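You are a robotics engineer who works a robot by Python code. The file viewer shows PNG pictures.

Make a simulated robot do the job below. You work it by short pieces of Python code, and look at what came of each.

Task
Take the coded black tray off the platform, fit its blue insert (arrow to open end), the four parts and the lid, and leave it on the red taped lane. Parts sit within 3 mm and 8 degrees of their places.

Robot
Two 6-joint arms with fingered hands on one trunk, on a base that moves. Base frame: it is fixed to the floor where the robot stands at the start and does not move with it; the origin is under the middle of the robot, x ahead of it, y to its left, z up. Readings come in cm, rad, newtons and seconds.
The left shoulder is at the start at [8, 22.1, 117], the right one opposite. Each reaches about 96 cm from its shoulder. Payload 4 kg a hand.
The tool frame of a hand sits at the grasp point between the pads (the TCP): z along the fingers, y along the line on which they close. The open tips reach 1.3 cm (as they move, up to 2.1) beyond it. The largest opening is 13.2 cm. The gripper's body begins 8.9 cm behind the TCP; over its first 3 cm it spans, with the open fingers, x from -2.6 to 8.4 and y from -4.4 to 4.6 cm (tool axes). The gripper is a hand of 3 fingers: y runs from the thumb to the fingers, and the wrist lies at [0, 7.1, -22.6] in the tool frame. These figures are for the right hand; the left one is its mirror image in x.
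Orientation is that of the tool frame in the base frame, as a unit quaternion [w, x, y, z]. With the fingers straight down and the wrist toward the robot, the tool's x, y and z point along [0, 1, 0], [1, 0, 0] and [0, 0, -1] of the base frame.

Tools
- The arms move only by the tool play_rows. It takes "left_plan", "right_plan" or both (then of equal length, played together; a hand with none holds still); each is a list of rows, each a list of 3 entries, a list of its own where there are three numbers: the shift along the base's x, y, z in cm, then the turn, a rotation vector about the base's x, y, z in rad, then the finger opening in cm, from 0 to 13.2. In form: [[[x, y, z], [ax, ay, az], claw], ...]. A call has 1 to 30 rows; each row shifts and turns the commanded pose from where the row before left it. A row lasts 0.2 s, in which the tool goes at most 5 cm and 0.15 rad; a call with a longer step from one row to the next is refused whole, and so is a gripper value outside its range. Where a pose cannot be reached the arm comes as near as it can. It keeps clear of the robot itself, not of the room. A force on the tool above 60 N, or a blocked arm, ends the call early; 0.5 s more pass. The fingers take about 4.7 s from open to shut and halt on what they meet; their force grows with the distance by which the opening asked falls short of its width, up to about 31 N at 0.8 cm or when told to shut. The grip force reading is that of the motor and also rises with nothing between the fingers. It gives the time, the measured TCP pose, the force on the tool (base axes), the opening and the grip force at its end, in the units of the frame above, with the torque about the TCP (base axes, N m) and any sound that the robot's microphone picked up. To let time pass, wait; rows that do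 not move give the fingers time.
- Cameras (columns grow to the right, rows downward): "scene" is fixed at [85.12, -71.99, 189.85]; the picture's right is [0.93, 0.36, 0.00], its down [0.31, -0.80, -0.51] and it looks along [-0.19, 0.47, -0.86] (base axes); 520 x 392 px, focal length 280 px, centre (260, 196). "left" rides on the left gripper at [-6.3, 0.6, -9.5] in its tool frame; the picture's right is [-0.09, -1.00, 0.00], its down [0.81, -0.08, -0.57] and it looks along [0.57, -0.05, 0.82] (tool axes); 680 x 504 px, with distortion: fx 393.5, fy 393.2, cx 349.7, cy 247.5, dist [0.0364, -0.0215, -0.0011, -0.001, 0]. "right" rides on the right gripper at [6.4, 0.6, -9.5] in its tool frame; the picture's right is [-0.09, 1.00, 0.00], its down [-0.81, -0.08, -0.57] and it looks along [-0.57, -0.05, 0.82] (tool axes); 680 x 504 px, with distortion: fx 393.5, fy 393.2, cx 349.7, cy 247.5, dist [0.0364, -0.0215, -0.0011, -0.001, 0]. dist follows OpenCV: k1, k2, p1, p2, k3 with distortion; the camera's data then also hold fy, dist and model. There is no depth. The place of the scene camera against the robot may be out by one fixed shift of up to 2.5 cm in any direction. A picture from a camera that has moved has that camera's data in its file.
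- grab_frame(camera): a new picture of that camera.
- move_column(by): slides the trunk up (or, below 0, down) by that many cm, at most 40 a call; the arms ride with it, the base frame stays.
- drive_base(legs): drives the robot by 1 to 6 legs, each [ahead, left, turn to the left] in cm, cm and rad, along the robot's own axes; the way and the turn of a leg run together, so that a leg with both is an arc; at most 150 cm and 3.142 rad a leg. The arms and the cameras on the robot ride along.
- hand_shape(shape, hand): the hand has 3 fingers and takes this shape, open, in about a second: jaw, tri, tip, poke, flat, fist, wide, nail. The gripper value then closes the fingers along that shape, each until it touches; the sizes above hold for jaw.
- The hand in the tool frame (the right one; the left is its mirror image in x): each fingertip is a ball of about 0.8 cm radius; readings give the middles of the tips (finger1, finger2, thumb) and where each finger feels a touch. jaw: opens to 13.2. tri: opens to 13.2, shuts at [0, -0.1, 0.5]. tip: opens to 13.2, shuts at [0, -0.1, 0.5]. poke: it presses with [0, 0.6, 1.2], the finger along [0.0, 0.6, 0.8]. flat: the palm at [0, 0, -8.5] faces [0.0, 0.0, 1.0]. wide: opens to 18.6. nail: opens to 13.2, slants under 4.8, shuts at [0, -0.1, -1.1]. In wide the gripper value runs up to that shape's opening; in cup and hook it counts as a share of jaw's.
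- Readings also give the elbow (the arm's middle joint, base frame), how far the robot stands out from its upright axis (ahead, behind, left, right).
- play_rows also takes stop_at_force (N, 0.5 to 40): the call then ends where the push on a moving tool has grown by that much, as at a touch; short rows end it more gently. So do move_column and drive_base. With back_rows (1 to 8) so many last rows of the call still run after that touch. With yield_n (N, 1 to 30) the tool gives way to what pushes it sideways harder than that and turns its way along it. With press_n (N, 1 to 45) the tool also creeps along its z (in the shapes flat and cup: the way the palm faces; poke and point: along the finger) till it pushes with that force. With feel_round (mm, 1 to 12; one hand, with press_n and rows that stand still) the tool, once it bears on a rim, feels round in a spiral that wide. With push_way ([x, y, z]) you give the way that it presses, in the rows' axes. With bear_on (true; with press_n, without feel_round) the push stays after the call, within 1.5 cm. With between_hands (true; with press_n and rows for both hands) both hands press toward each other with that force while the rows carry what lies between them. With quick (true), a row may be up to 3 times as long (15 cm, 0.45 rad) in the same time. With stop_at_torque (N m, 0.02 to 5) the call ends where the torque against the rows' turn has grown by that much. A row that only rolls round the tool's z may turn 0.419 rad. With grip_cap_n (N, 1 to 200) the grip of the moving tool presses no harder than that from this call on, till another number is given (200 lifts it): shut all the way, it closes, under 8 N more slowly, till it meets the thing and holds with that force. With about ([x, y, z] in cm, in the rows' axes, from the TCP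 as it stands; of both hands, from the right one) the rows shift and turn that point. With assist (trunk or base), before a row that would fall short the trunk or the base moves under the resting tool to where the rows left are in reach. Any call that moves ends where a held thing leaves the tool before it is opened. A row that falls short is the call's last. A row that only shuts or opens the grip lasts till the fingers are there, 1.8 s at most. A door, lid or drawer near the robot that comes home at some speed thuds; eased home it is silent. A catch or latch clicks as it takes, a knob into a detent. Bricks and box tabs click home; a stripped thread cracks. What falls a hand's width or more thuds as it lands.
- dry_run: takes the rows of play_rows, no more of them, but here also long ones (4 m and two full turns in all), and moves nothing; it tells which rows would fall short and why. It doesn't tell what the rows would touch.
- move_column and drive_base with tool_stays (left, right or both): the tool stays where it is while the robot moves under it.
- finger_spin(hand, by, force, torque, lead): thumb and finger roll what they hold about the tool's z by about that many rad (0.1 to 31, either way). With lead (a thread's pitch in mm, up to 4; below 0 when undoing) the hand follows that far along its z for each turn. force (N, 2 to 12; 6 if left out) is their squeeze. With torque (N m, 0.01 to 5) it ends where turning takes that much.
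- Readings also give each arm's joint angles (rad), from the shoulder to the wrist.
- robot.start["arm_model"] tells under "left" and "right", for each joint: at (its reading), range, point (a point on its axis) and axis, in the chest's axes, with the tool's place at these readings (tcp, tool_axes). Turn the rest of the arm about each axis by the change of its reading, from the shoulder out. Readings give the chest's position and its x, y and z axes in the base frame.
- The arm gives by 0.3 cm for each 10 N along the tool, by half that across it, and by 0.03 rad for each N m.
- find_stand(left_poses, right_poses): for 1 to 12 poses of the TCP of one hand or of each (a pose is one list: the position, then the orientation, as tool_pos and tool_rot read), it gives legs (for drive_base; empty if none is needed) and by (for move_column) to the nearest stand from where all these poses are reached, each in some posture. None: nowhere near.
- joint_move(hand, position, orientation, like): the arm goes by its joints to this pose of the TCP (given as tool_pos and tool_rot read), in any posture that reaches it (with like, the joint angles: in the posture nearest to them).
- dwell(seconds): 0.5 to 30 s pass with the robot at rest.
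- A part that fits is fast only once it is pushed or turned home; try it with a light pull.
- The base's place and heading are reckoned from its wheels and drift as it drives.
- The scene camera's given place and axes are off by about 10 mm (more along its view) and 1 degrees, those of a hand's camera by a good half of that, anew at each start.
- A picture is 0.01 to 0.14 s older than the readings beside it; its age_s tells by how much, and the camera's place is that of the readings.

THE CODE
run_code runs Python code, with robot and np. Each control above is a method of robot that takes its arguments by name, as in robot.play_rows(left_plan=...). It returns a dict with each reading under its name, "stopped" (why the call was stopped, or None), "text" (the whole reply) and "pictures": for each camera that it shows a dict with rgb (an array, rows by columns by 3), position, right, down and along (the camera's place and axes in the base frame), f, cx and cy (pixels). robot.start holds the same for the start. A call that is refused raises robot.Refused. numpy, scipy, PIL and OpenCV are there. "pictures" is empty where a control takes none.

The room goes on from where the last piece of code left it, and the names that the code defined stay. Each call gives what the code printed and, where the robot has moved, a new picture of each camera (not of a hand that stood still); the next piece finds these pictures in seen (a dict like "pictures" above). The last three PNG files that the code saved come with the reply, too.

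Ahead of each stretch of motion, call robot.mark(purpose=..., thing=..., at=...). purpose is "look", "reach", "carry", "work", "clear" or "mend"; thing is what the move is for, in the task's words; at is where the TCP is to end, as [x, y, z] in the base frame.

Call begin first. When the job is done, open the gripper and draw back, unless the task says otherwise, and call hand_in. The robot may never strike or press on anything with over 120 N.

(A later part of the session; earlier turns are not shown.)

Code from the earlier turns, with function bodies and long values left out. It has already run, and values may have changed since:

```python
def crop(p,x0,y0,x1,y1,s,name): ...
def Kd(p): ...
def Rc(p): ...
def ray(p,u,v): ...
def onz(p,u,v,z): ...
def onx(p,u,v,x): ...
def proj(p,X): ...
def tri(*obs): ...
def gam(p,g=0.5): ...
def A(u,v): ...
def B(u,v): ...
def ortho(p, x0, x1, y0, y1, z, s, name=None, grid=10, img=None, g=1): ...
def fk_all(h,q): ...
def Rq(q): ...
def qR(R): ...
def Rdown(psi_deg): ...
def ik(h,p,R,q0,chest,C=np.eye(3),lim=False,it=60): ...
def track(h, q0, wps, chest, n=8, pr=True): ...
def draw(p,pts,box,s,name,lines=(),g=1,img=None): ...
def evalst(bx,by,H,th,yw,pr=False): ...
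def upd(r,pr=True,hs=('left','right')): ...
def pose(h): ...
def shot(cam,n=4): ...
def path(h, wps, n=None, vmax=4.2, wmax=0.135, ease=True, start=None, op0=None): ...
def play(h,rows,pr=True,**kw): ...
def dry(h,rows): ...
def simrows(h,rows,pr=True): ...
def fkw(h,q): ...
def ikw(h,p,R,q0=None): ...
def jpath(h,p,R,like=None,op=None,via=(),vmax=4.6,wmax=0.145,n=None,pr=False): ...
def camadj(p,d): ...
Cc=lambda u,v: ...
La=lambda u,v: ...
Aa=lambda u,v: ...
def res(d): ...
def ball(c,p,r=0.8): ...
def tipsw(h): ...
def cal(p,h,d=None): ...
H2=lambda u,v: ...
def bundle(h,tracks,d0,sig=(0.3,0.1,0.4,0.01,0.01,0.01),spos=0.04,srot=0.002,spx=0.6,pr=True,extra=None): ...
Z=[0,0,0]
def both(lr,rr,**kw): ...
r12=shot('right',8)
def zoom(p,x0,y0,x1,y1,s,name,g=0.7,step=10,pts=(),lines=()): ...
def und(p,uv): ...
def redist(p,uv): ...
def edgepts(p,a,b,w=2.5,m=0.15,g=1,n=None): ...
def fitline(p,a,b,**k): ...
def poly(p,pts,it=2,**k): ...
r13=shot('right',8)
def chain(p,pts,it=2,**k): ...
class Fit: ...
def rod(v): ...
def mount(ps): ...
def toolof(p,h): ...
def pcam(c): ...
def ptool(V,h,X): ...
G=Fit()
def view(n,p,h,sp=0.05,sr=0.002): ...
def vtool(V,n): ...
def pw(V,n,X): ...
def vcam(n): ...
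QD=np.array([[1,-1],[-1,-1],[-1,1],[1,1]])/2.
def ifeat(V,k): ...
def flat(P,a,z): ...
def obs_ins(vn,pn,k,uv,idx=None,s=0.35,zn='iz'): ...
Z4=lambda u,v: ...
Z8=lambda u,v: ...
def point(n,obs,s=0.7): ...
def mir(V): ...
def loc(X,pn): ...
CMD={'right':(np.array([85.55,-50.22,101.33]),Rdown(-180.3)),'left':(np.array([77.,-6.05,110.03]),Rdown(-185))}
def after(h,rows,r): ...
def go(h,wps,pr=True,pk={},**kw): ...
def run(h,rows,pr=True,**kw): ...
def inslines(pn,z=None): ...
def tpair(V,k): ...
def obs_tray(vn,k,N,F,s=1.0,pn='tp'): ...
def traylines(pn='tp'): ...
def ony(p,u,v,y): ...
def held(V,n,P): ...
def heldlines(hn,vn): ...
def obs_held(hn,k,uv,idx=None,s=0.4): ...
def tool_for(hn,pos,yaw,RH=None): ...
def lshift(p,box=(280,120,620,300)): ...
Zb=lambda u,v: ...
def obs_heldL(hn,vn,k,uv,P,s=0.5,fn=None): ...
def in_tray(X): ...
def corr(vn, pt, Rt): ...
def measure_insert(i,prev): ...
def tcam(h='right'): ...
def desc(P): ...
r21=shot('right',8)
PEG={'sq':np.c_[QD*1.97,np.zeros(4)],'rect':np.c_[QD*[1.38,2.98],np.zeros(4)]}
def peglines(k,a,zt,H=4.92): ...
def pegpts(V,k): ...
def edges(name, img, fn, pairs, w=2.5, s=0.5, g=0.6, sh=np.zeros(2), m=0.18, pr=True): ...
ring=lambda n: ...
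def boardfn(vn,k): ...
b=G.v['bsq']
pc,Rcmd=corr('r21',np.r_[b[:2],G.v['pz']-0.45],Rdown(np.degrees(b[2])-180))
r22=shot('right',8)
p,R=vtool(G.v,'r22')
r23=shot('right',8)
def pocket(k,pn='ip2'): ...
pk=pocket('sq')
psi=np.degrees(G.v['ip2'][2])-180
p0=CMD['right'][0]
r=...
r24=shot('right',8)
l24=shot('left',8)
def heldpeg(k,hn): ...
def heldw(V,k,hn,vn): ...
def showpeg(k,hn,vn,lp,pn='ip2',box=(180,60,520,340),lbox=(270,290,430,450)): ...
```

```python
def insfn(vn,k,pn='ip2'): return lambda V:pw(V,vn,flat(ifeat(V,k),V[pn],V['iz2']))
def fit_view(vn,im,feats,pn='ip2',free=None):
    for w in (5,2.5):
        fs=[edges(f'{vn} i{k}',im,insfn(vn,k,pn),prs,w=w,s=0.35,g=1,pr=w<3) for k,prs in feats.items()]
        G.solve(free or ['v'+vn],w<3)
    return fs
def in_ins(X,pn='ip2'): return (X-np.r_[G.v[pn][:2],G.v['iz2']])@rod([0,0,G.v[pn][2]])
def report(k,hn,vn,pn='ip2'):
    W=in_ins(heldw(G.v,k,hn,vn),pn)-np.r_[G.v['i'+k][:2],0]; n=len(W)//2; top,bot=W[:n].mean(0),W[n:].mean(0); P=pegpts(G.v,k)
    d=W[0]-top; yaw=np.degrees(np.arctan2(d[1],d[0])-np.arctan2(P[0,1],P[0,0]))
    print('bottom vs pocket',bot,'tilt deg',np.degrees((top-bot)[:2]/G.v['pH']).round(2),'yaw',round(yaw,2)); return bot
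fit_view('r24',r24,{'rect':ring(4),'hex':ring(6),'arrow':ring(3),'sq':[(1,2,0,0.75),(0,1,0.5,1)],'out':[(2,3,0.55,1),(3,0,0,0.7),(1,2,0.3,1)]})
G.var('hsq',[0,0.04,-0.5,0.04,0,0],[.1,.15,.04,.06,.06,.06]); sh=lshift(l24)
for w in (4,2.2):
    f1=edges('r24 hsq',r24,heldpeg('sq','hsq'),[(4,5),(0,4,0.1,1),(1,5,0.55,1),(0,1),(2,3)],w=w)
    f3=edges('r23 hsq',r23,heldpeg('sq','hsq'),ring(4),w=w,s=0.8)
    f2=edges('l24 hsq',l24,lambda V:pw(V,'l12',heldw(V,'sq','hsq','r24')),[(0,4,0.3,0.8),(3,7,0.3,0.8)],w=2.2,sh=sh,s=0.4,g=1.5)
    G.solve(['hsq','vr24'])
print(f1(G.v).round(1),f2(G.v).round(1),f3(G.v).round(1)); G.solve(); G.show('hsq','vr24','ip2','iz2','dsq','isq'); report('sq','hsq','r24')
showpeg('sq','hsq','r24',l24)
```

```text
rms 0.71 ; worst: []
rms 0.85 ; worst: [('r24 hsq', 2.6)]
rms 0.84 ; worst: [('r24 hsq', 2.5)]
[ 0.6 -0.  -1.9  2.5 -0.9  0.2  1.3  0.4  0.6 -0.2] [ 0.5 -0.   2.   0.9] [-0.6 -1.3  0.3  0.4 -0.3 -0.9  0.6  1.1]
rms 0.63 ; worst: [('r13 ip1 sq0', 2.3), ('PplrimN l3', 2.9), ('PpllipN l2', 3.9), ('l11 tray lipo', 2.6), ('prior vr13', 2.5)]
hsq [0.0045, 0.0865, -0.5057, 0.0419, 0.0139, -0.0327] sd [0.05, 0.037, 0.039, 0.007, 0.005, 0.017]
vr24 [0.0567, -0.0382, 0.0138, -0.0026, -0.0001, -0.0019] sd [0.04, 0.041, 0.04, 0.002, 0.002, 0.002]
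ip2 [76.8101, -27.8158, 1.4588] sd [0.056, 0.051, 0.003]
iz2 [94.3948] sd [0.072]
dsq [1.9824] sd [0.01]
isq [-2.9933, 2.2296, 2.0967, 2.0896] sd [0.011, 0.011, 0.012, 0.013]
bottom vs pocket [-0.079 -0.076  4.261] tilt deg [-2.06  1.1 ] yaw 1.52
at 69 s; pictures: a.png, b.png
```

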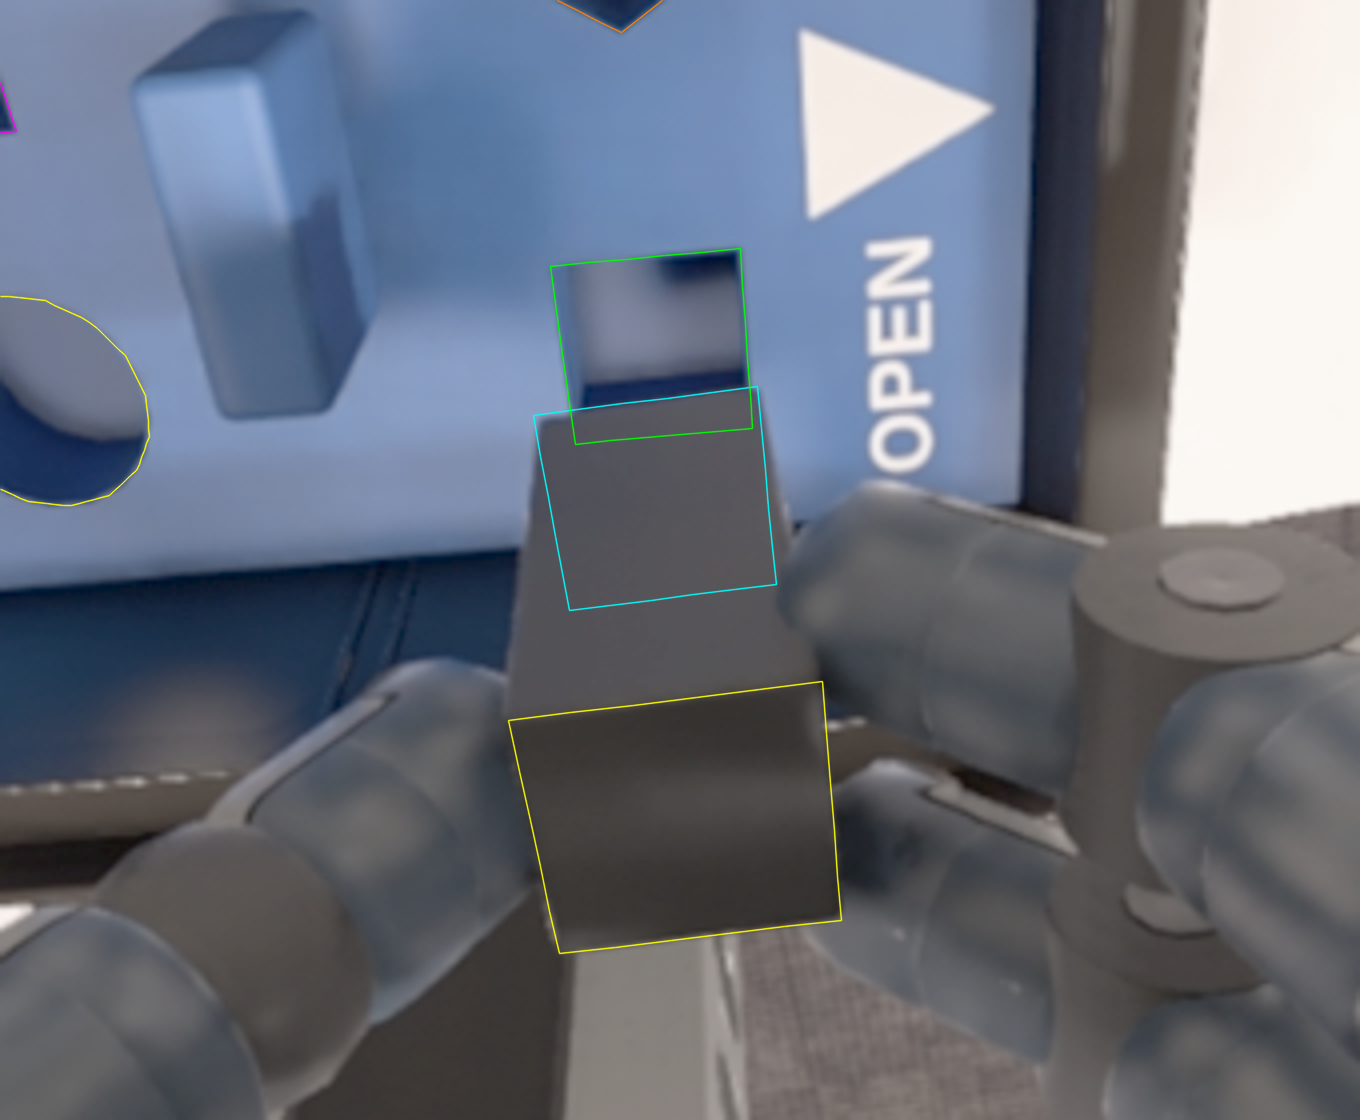

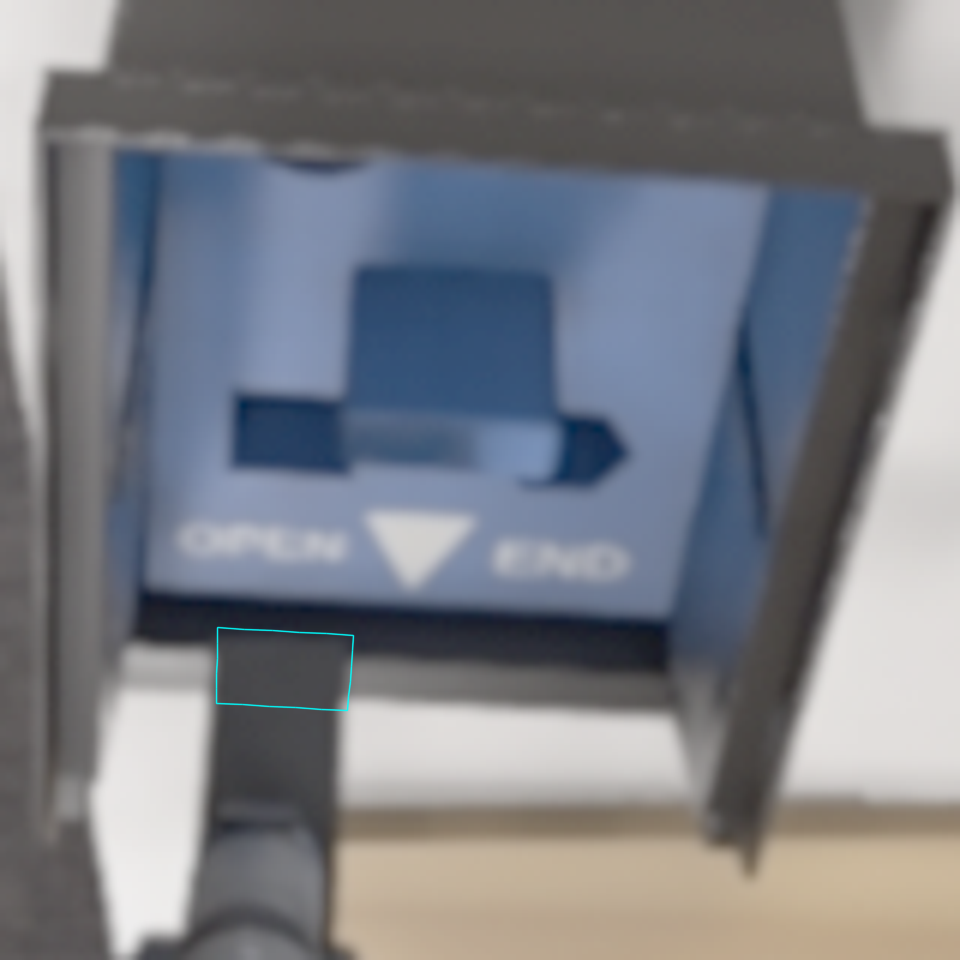

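```python
def to_mouth(k,hn,vn,hgt,dyaw=0,pn='ip2',off=(0,0)):
    a=G.v[pn]; P=pocket(k,pn)+rod([0,0,a[2]])@np.r_[off,0]
    return corr(vn,*tool_for(hn,P+[0,0,hgt+G.v['pH'][0]],a[2]+dyaw))
pc,Rcmd=to_mouth('sq','hsq','r24',0.3); print(pc-CMD['right'][0])
go('right',[(pc,Rcmd,0)],pk=dict(vmax=1.2))
r25=shot('right',8); l25=shot('left',8); view('r25',r25,'right',0.07,0.003); sh=lshift(l25)
fit_view('r25',r25,{'rect':ring(4)[1:],'hex':ring(6),'arrow':ring(3),'out':[(2,3,0.8,1),(3,0,0,0.7)]})
G.var('hsq2',G.v['hsq'],[.03,.03,.02,.01,.01,.02])
f1=edges('r25 hsq',r25,heldpeg('sq','hsq2'),[(0,4,0.3,1),(1,5,0.55,1),(0,1),(2,3)],w=2.2)
f2=edges('l25 hsq',l25,lambda V:pw(V,'l12',heldw(V,'sq','hsq2','r25')),[(0,4,0.45,0.8),(3,7,0.45,0.8)],w=2.2,sh=sh,s=0.4,g=1)
G.solve(['hsq2','vr25']); print(f1(G.v).round(1),f2(G.v).round(1)); G.show('hsq2','vr25'); report('sq','hsq2','r25')
showpeg('sq','hsq2','r25',l25); zoom(r25,290,130,400,200,10,'c.png',g=0.5)
```

```text
[ 0.034  0.233 -3.959]
t 70.7 stopped None chest [39.76, -11.4, 150.98]
  right [74.16, -30.44, 99.02] psi -98.1 z [-0.02  -0.031 -0.999] F [0.0, 0.5, -0.5] M [0.02, -0.05, 0.02] open 1.63 gf 10.7 q [0.129, -0.3, 0.0, 2.211, -2.447, 1.838, -1.335]
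  cmd [ 74.286 -30.501  99.041] meas-cmd [-0.126  0.061 -0.021] [ 0.002 -0.004 -0.002] touch [[1.13, 0.97, 0.45], [-0.81, 1.22, 0.51], [0.07, -0.92, 0.43]] []
rms 0.71 ; worst: [('r25 iout', 2.2)]
rms 0.77 ; worst: [('r25 iout', 2.2)]
[-0.3  0.7 -1.8  1.  -0.1 -0.1  0.  -0.8] [-0.8 -1.2  2.   1.3]
hsq2 [-0.0064, 0.0877, -0.5145, 0.0362, 0.0109, -0.0348] sd [0.013, 0.021, 0.017, 0.007, 0.006, 0.014]
vr25 [-0.0277, 0.0485, -0.0336, -0.0059, -0.0005, 0.0006] sd [0.012, 0.01, 0.019, 0.002, 0.002, 0.001]
bottom vs pocket [0.037 0.068 0.286] tilt deg [ 0.03 -0.35] yaw 0.3
at 71 s; pictures: scene, right, a.png, b.png, c.png
```

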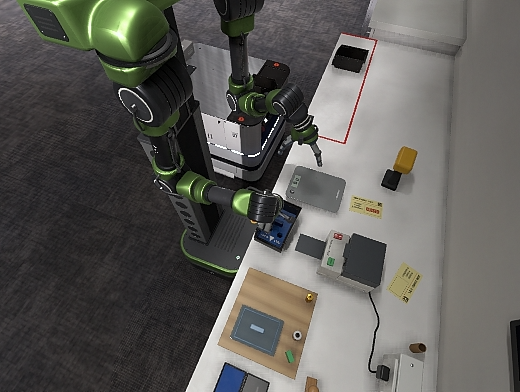

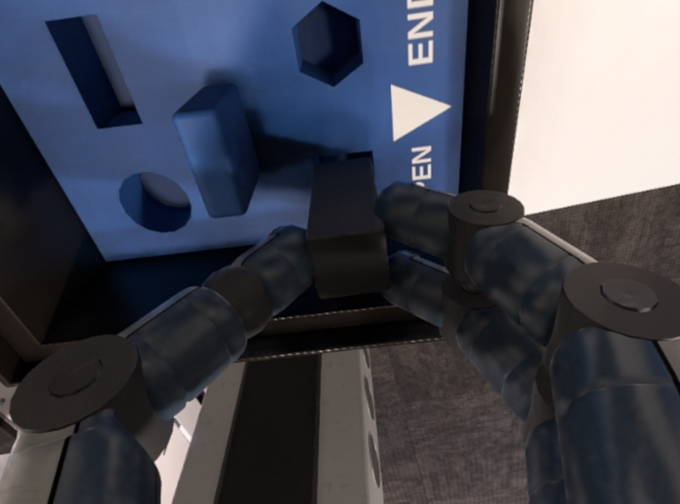

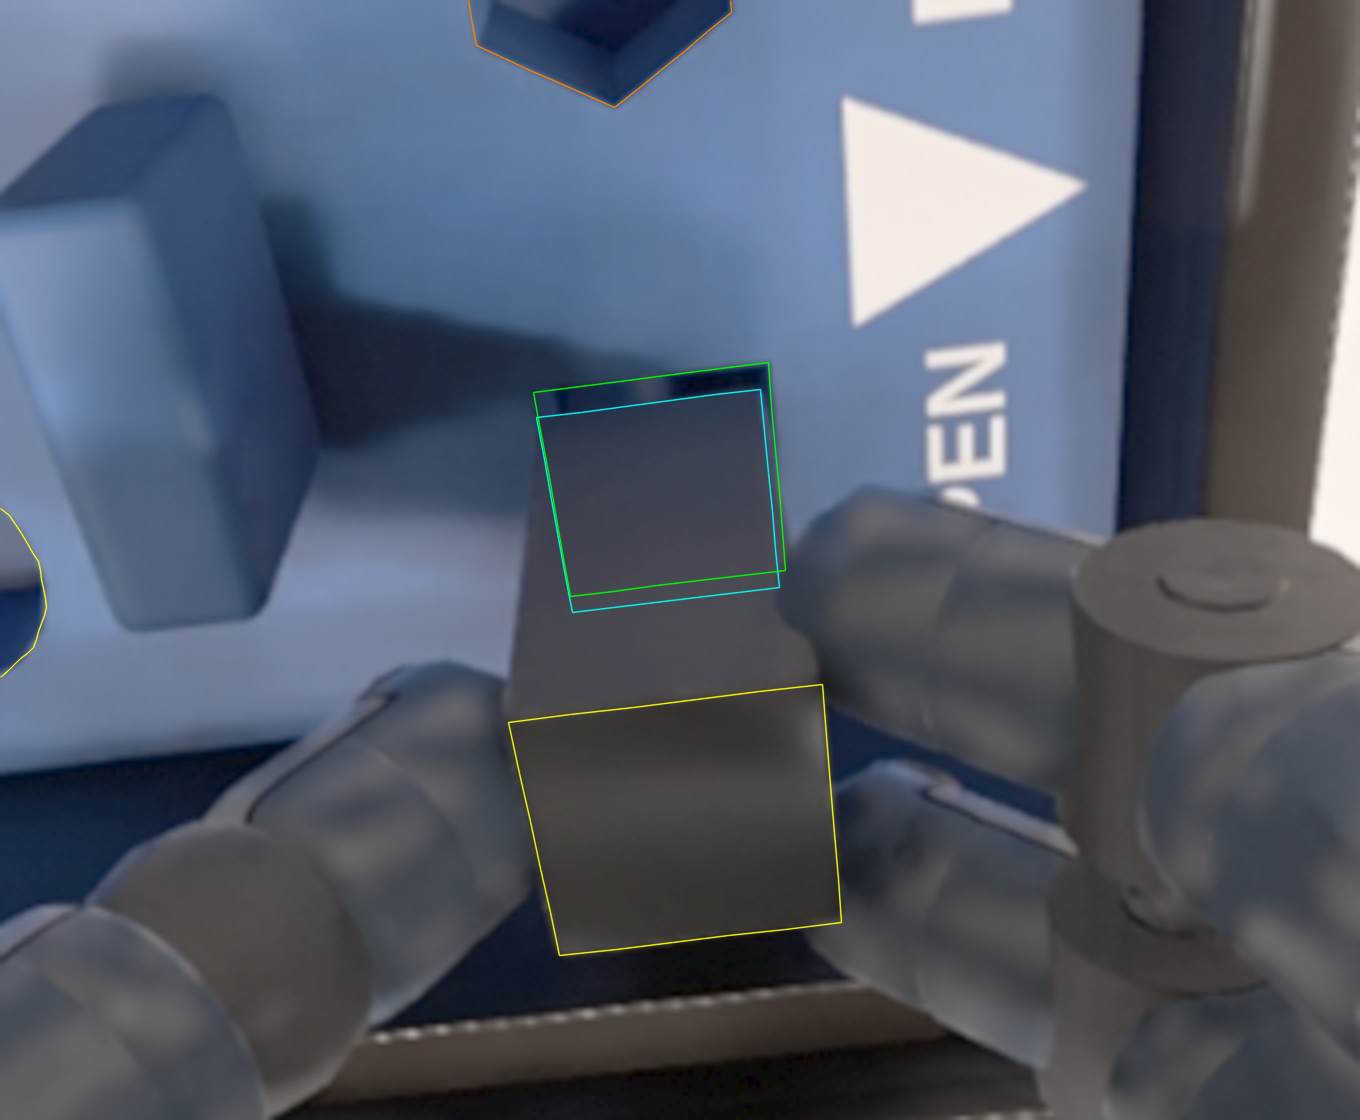

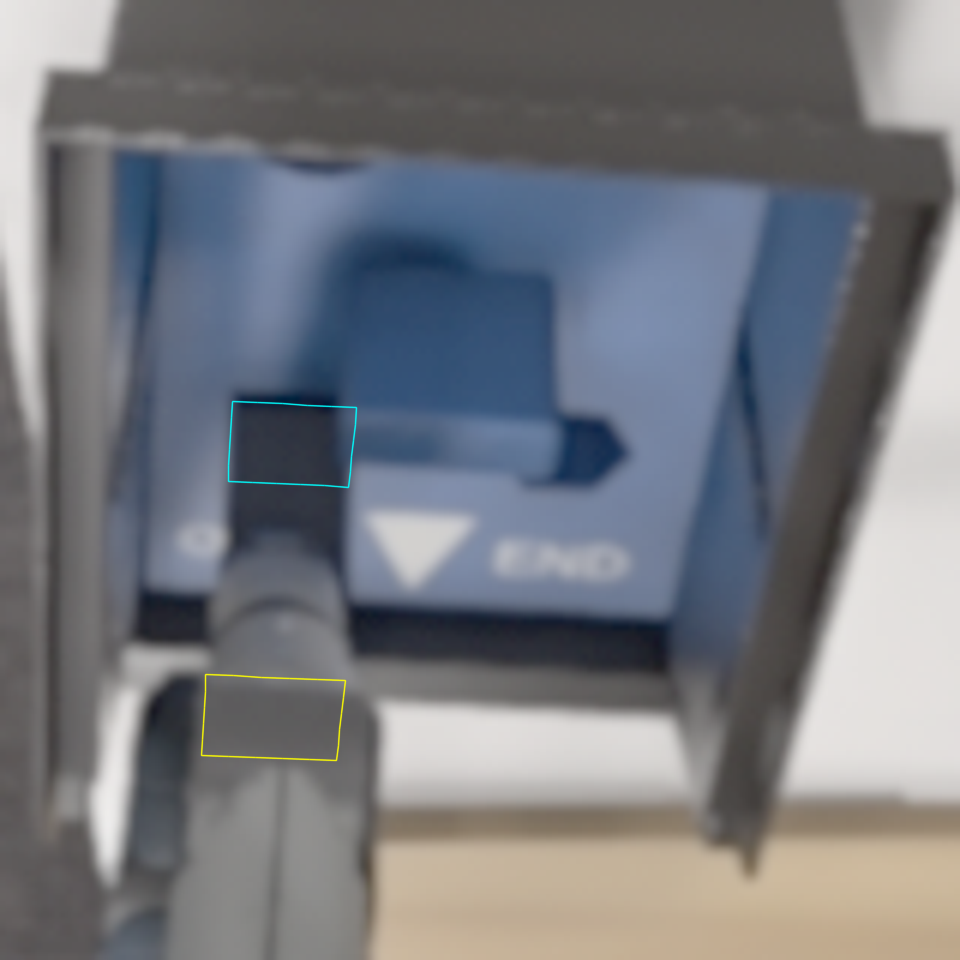

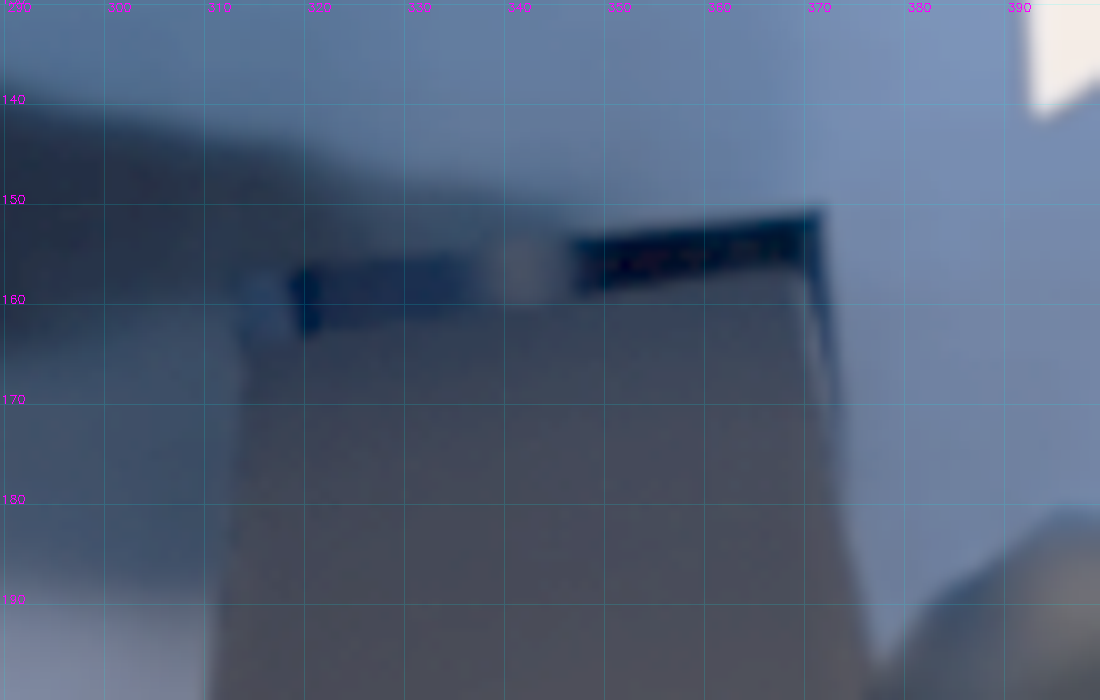

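```python
def ins_rows(dxy,steps,pn='ip2'):
    d=rod([0,0,G.v[pn][2]])@np.r_[dxy,0]
    return [[[float(d[0]),float(d[1]),-0.08],Z,0.0]]+[[[0,0,-s],Z,0.0] for s in steps]
z0=CMD['right'][0][2]
r=run('right',ins_rows((-0.025,-0.06),[0.12,0.12,0.15,0.2,0.25,0.3,0.3,0.3,0.2,0.15,0.15]),stop_at_force=3); print('went',z0-CMD['right'][0][2])
r26=shot('right',8); l26=shot('left',8); view('r26',r26,'right',0.07,0.003)
fit_view('r26',r26,{'rect':ring(4)[1:],'hex':ring(6),'arrow':ring(3)})
report('sq','hsq2','r26'); showpeg('sq','hsq2','r26',l26)
```

```text
t 73.7 stopped None chest [39.72, -11.4, 150.98]
  right [74.18, -30.38, 96.71] psi -98.1 z [-0.018 -0.029 -0.999] F [0.3, 0.4, 0.7] M [0.04, -0.04, 0.03] open 1.51 gf 6.8 q [0.129, -0.312, 0.0, 2.152, -2.456, 1.784, -1.382]
  cmd [ 74.343 -30.533  96.721] meas-cmd [-0.163  0.153 -0.011] [ 0.004 -0.006 -0.002] touch [[1.14, 1.03, 0.52], [-0.85, 1.02, 0.48], [-0.05, -1.01, 0.42]] []
went 2.3200000000000216
rms 0.58 ; worst: []
bottom vs pocket [ 0.014  0.101 -1.948] tilt deg [-0.19 -0.35] yaw 0.36
at 74 s; pictures: scene, right, a.png, b.png
```

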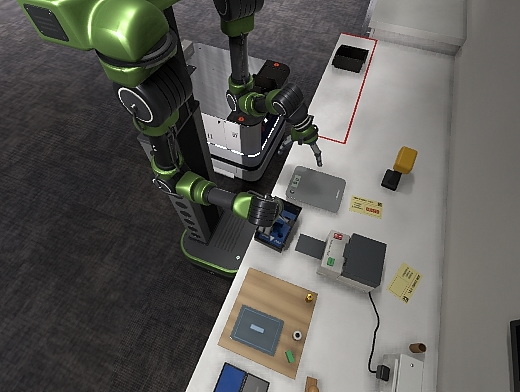

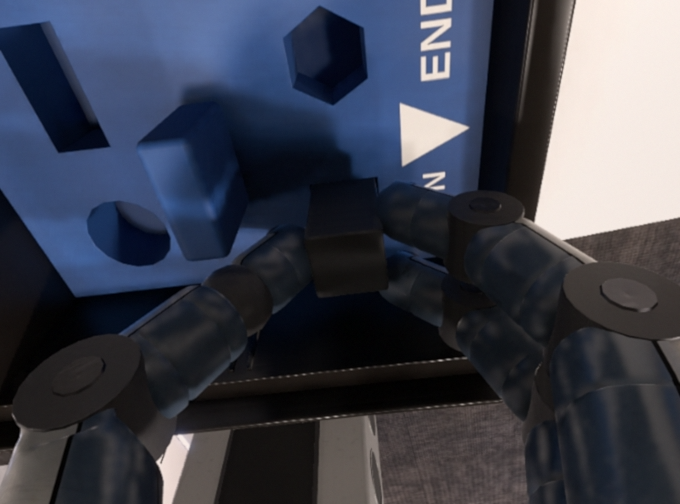

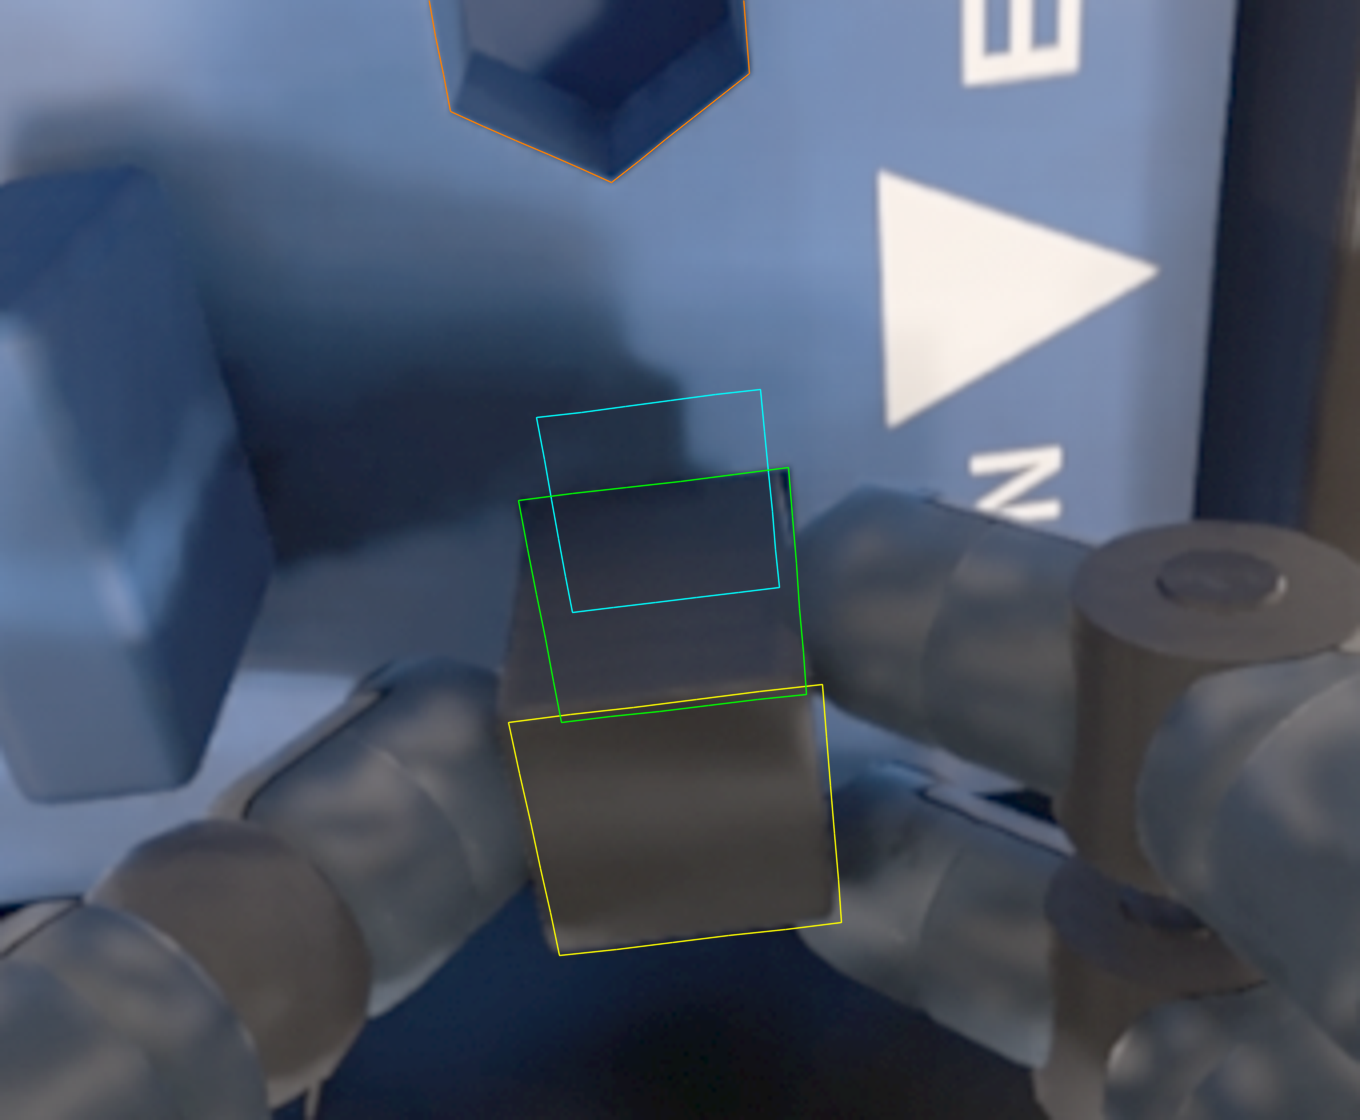

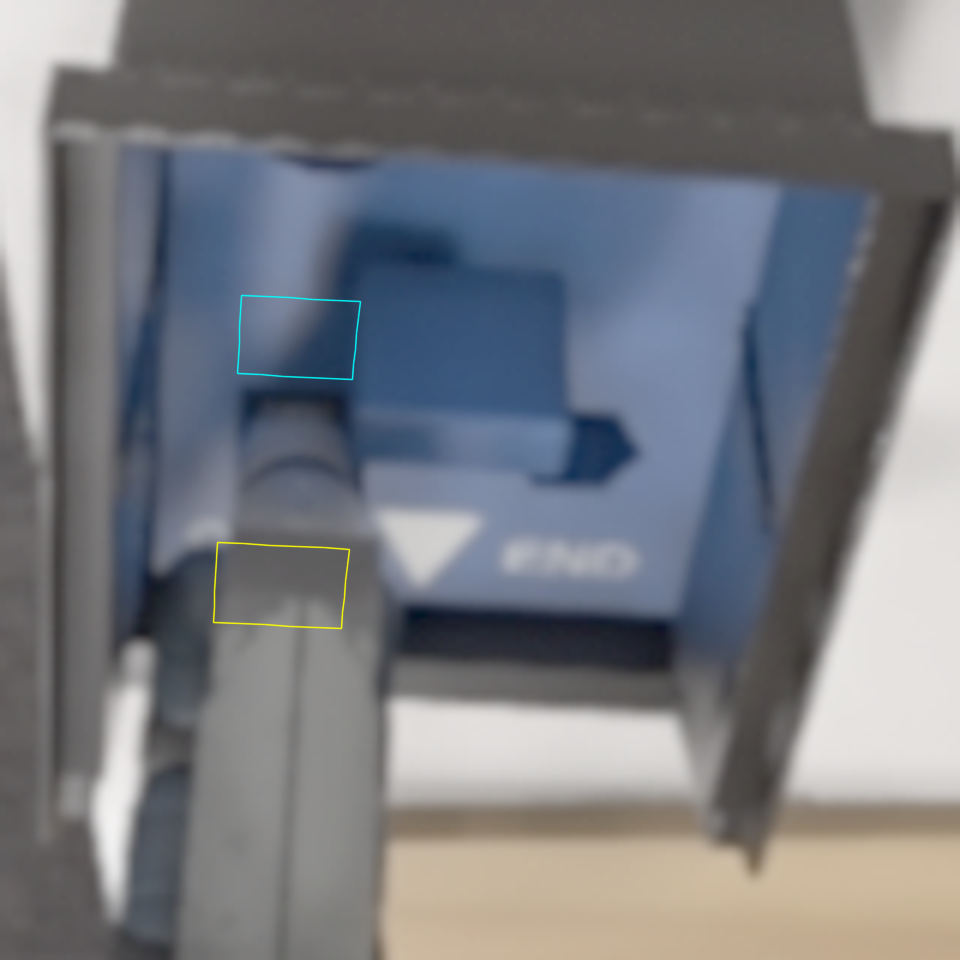

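```python
G.terms=[t for t in G.terms if not t[0].startswith('r26')]
robot.mark(purpose='clear',thing='dark square part',at=[75,-31,102.3])
r=run('right',[[Z,Z,2.35]]); print(r['right_fingertips'])
p0=CMD['right'][0]
go('right',[(p0+[0,0,1.8],None,2.35),(p0+[0.9,-0.9,5.6],-100,3.4)],pk=dict(vmax=1.7))
r27=shot('right',8); l27=shot('left',8); view('r27',r27,'right',0.07,0.003); print(lshift(l27,(280,120,620,240)))
G.var('ip3',G.v['ip2']+[0.12,0,0])
def seated(k,pn): 
    P=pocket(k,pn); return peglines(k,[P[0],P[1],G.v[pn][2]],P[2]+G.v['pH'][0]-1.9)[:1]
draw(vcam('r27'),[],(0,0,680,400),2,'a.png',lines=inslines('ip3',G.v['iz2'])[1:5]+seated('sq','ip3'),g=0.55)
draw(vcam('l12'),[],(270,290,430,450),6,'b.png',lines=seated('sq','ip3'),g=0.5,img=l27['rgb'])
```

```text
t 75.5 stopped None chest [39.73, -11.4, 150.98]
  right [74.44, -30.52, 96.7] psi -98.1 z [-0.018 -0.029 -0.999] F [-1.2, -0.9, 0.5] M [-0.01, -0.02, 0.03] open 2.35 gf 0.1 q [0.131, -0.312, 0.0, 2.15, -2.457, 1.784, -1.384]
  cmd [ 74.343 -30.533  96.721] meas-cmd [ 0.097  0.013 -0.021] [ 0.004 -0.006 -0.002] touch [None, None, [0.8, -2.98, -0.54]] []
[[1.26, 2.08, 0.43], [-1.24, 1.91, 0.48], [-0.04, -2.1, 0.52]]
t 76.8 stopped None chest [39.78, -11.41, 150.98]
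  right [75.11, -31.41, 102.17] psi -100.1 z [ 0.004 -0.    -1.   ] F [-0.8, 0.4, -1.0] M [0.01, -0.01, -0.01] open 3.32 gf 0.0 q [0.188, -0.267, 0.0, 2.276, -2.395, 1.904, -1.29]
  cmd [ 75.243 -31.433 102.321] meas-cmd [-0.133  0.023 -0.151] [-0.    -0.004 -0.002] touch None []
[-0.153  0.502]
at 77 s; pictures: scene, right, a.png, b.png
```

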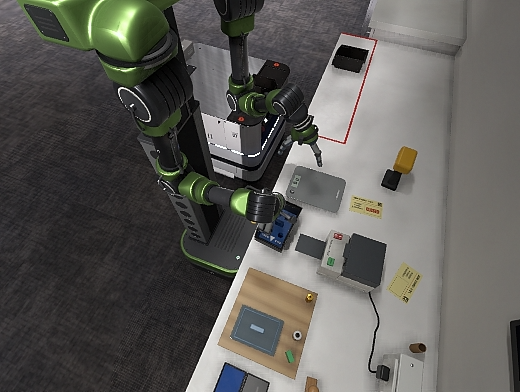

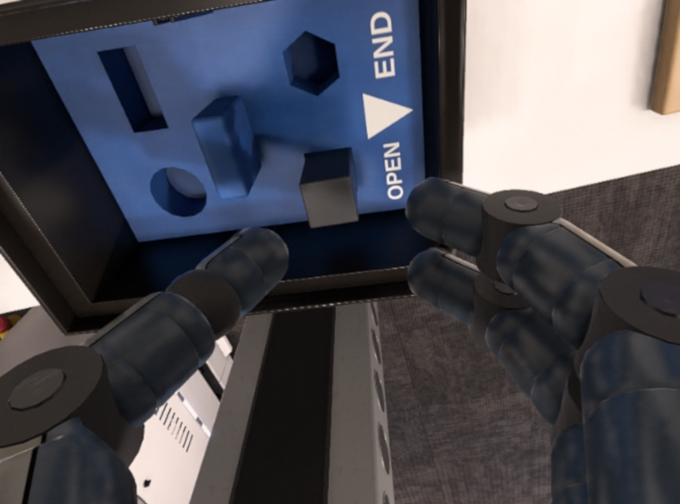

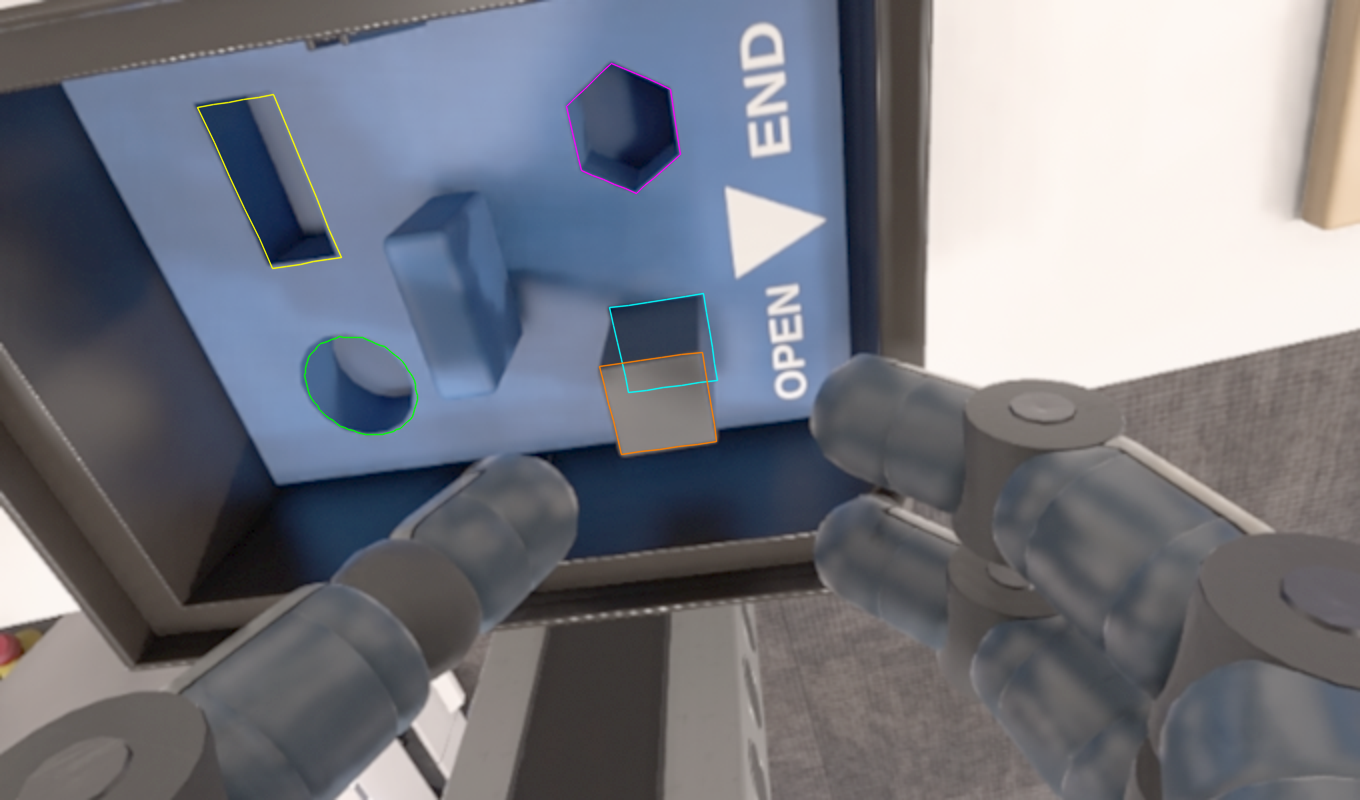

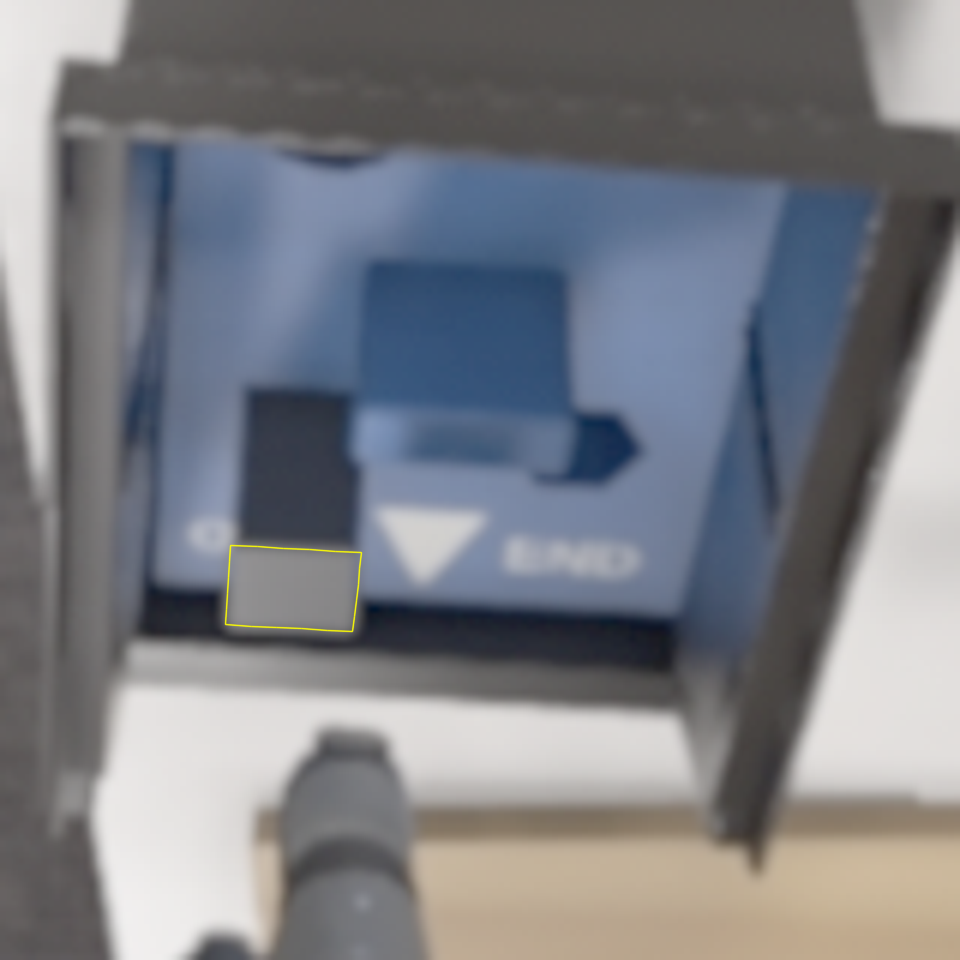

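```python
sh=lshift(l27,(280,120,620,240)); _ls=lshift; lshift=lambda p:_ls(p,(280,120,620,240))
def left_ins(name,lp,pn,sh):
    for k,prs in [('arrow',ring(3)),('out',[(1,2)])]:
        edges(f'{name} i{k}',lp,insfn('l12',k,pn),prs,w=2.5,s=0.7,g=1,sh=sh)
left_ins('l27',l27,'ip3',sh)
fit_view('r27',r27,{'rect':ring(4),'hex':ring(6),'arrow':ring(3),'out':[(2,3,0.7,1),(3,0,0,0.9),(1,2,0.2,0.8)]},'ip3',['vr27','ip3']); G.show('ip3','vr27')
def clearance(k,dpsi,d,yf,yt,gz,others=(),tilt=0.0,inx=-0.31,iny=0):
    # gz: TCP below the peg's top; yf,yt: tip centres from the peg's axis
    c=np.r_[G.v['i'+k][:2],G.v['pH'][0]-gz-d]; R=Rdown(-180+dpsi)@rod([-tilt,0,0]); pts=[]
    for x,sg,y0,z0,a,b in [(1.2,1,yf,.48,1.45,2.4),(-1.2,1,yf,.48,1.45,2.4),(0,-1,yt,.38,1.25,2.7)]:
        J=np.array([[x,sg*y0,z0,.8],[x,sg*(y0+a),-1.65,.9],[x,sg*(y0+b),-4.75,1.1]])
        pts+=list(np.linspace(J[0],J[1],8))+list(np.linspace(J[1],J[2],8))
    pts=np.array(pts); W=pts[:,:3]@R.T+c
    B={'handle':([0,-1.58,0],[1.2,1.58,2.9]),'back':([7.08-inx,-6,0],[9,6,4.3]),'backrim':([7.9-inx,-6,0],[9,6,5.15]),'N':([-7,4.7,0],[9,6,4.3]),'F':([-7,-6,0],[9,-4.7,4.3]),'Nrim':([-7,5.3,0],[9,6,5.15]),'Frim':([-7,-6,0],[9,-5.3,5.15])}
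    for o in others:
        a=G.v['i'+o][:2]; e=np.abs(pegpts(G.v,o)[:,:2]).max(0); B[o]=([*(a-e),0],[*(a+e),2.95])
    out={n:float((np.linalg.norm(W-np.clip(W,lo,hi),axis=1)-pts[:,3]).min()) for n,(lo,hi) in B.items()}
    n=min(out,key=out.get); return n,round(out[n],2)
print('sq check',clearance('sq',0,1.95,1.6,1.7,0.5,tilt=.04))
for d in [1.0,1.4,1.9]:
    print(d,'hex',clearance('hex',-30,d,1.17,1.75,0.4,['sq'],.04),clearance('hex',-30,d,1.6,2.15,0.4,['sq'],.04),'rect',clearance('rect',0,d,1.35,1.35,0.25,['sq','hex'],.04),clearance('rect',0,d,1.7,1.7,0.25,['sq','hex'],.04))
for dp in [-45,-30,-20,-10,0,10,20,30,45]:
    print(dp,[(clearance('round',dp,d,1.5,1.9,0.25,['sq','hex'],.04),clearance('round',dp,d,1.8,2.2,0.25,['sq','hex'],.04)) for d in (0.6,1.0)])
b=G.v['bhex']; psi=np.degrees(b[2])-150; Rg=Rdown(psi); pg=np.r_[b[:2],G.v['pz']-0.4]-0.29*Rg[:,1]; print(pg,psi)
robot.mark(purpose='reach',thing='brass hex part',at=pg.round(2).tolist())
go('right',[((84,-41,103.3),-128,None),(pg+[0,0,3.7],psi,3.6)])
r28=shot('right',8); view('r28',r28,'right',0.07,0.003)
draw(vcam('r28'),[],(180,60,520,340),4,'a.png',lines=peglines('hex',b,G.v['pz'],4.85),g=0.6)
```

```text
rms 0.47 ; worst: []
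ip3 [77.0044, -27.7868, 1.4528] sd [0.042, 0.042, 0.003]
vr27 [0.0115, 0.0136, -0.0657, -0.0012, -0.0017, 0.0001] sd [0.041, 0.043, 0.022, 0.002, 0.003, 0.003]
sq check ('handle', 0.0)
1.0 hex ('F', 0.2) ('F', 0.01) rect ('back', 0.04) ('back', -0.23)
1.4 hex ('F', 0.06) ('F', -0.13) rect ('back', -0.19) ('back', -0.46)
1.9 hex ('F', -0.09) ('F', -0.29) rect ('back', -0.43) ('back', -0.69)
-45 [(('N', -0.6), ('N', -0.78)), (('N', -0.73), ('N', -0.84))]
-30 [(('N', -0.42), ('N', -0.53)), (('N', -0.56), ('N', -0.67))]
-20 [(('N', -0.19), ('N', -0.29)), (('N', -0.3), ('back', -0.51))]
-10 [(('back', -0.14), ('back', -0.38)), (('back', -0.37), ('back', -0.6))]
0 [(('back', -0.17), ('back', -0.4)), (('back', -0.41), ('back', -0.62))]
10 [(('back', -0.14), ('back', -0.38)), (('back', -0.37), ('back', -0.6))]
20 [(('back', -0.03), ('back', -0.28)), (('back', -0.26), ('back', -0.51))]
30 [(('back', 0.13), ('back', -0.1)), (('back', -0.08), ('back', -0.31))]
45 [(('N', -0.16), ('N', -0.34)), (('N', -0.35), ('N', -0.53))]
[ 94.945 -48.579  97.128] -154.4134337033254
t 79.1 stopped None chest [39.93, -11.39, 151.01]
  right [94.73, -48.64, 100.7] psi -154.7 z [ 0.004 -0.    -1.   ] F [-0.3, 0.6, -0.4] M [-0.02, 0.02, 0.02] open 3.5 gf 0.0 q [0.424, 0.197, 0.0, 1.733, -2.627, 1.445, -0.801]
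  cmd [ 94.945 -48.579 100.828] meas-cmd [-0.215 -0.061 -0.128] [-0.    -0.004 -0.005] touch None []
at 79 s; pictures: scene, right, a.png
```

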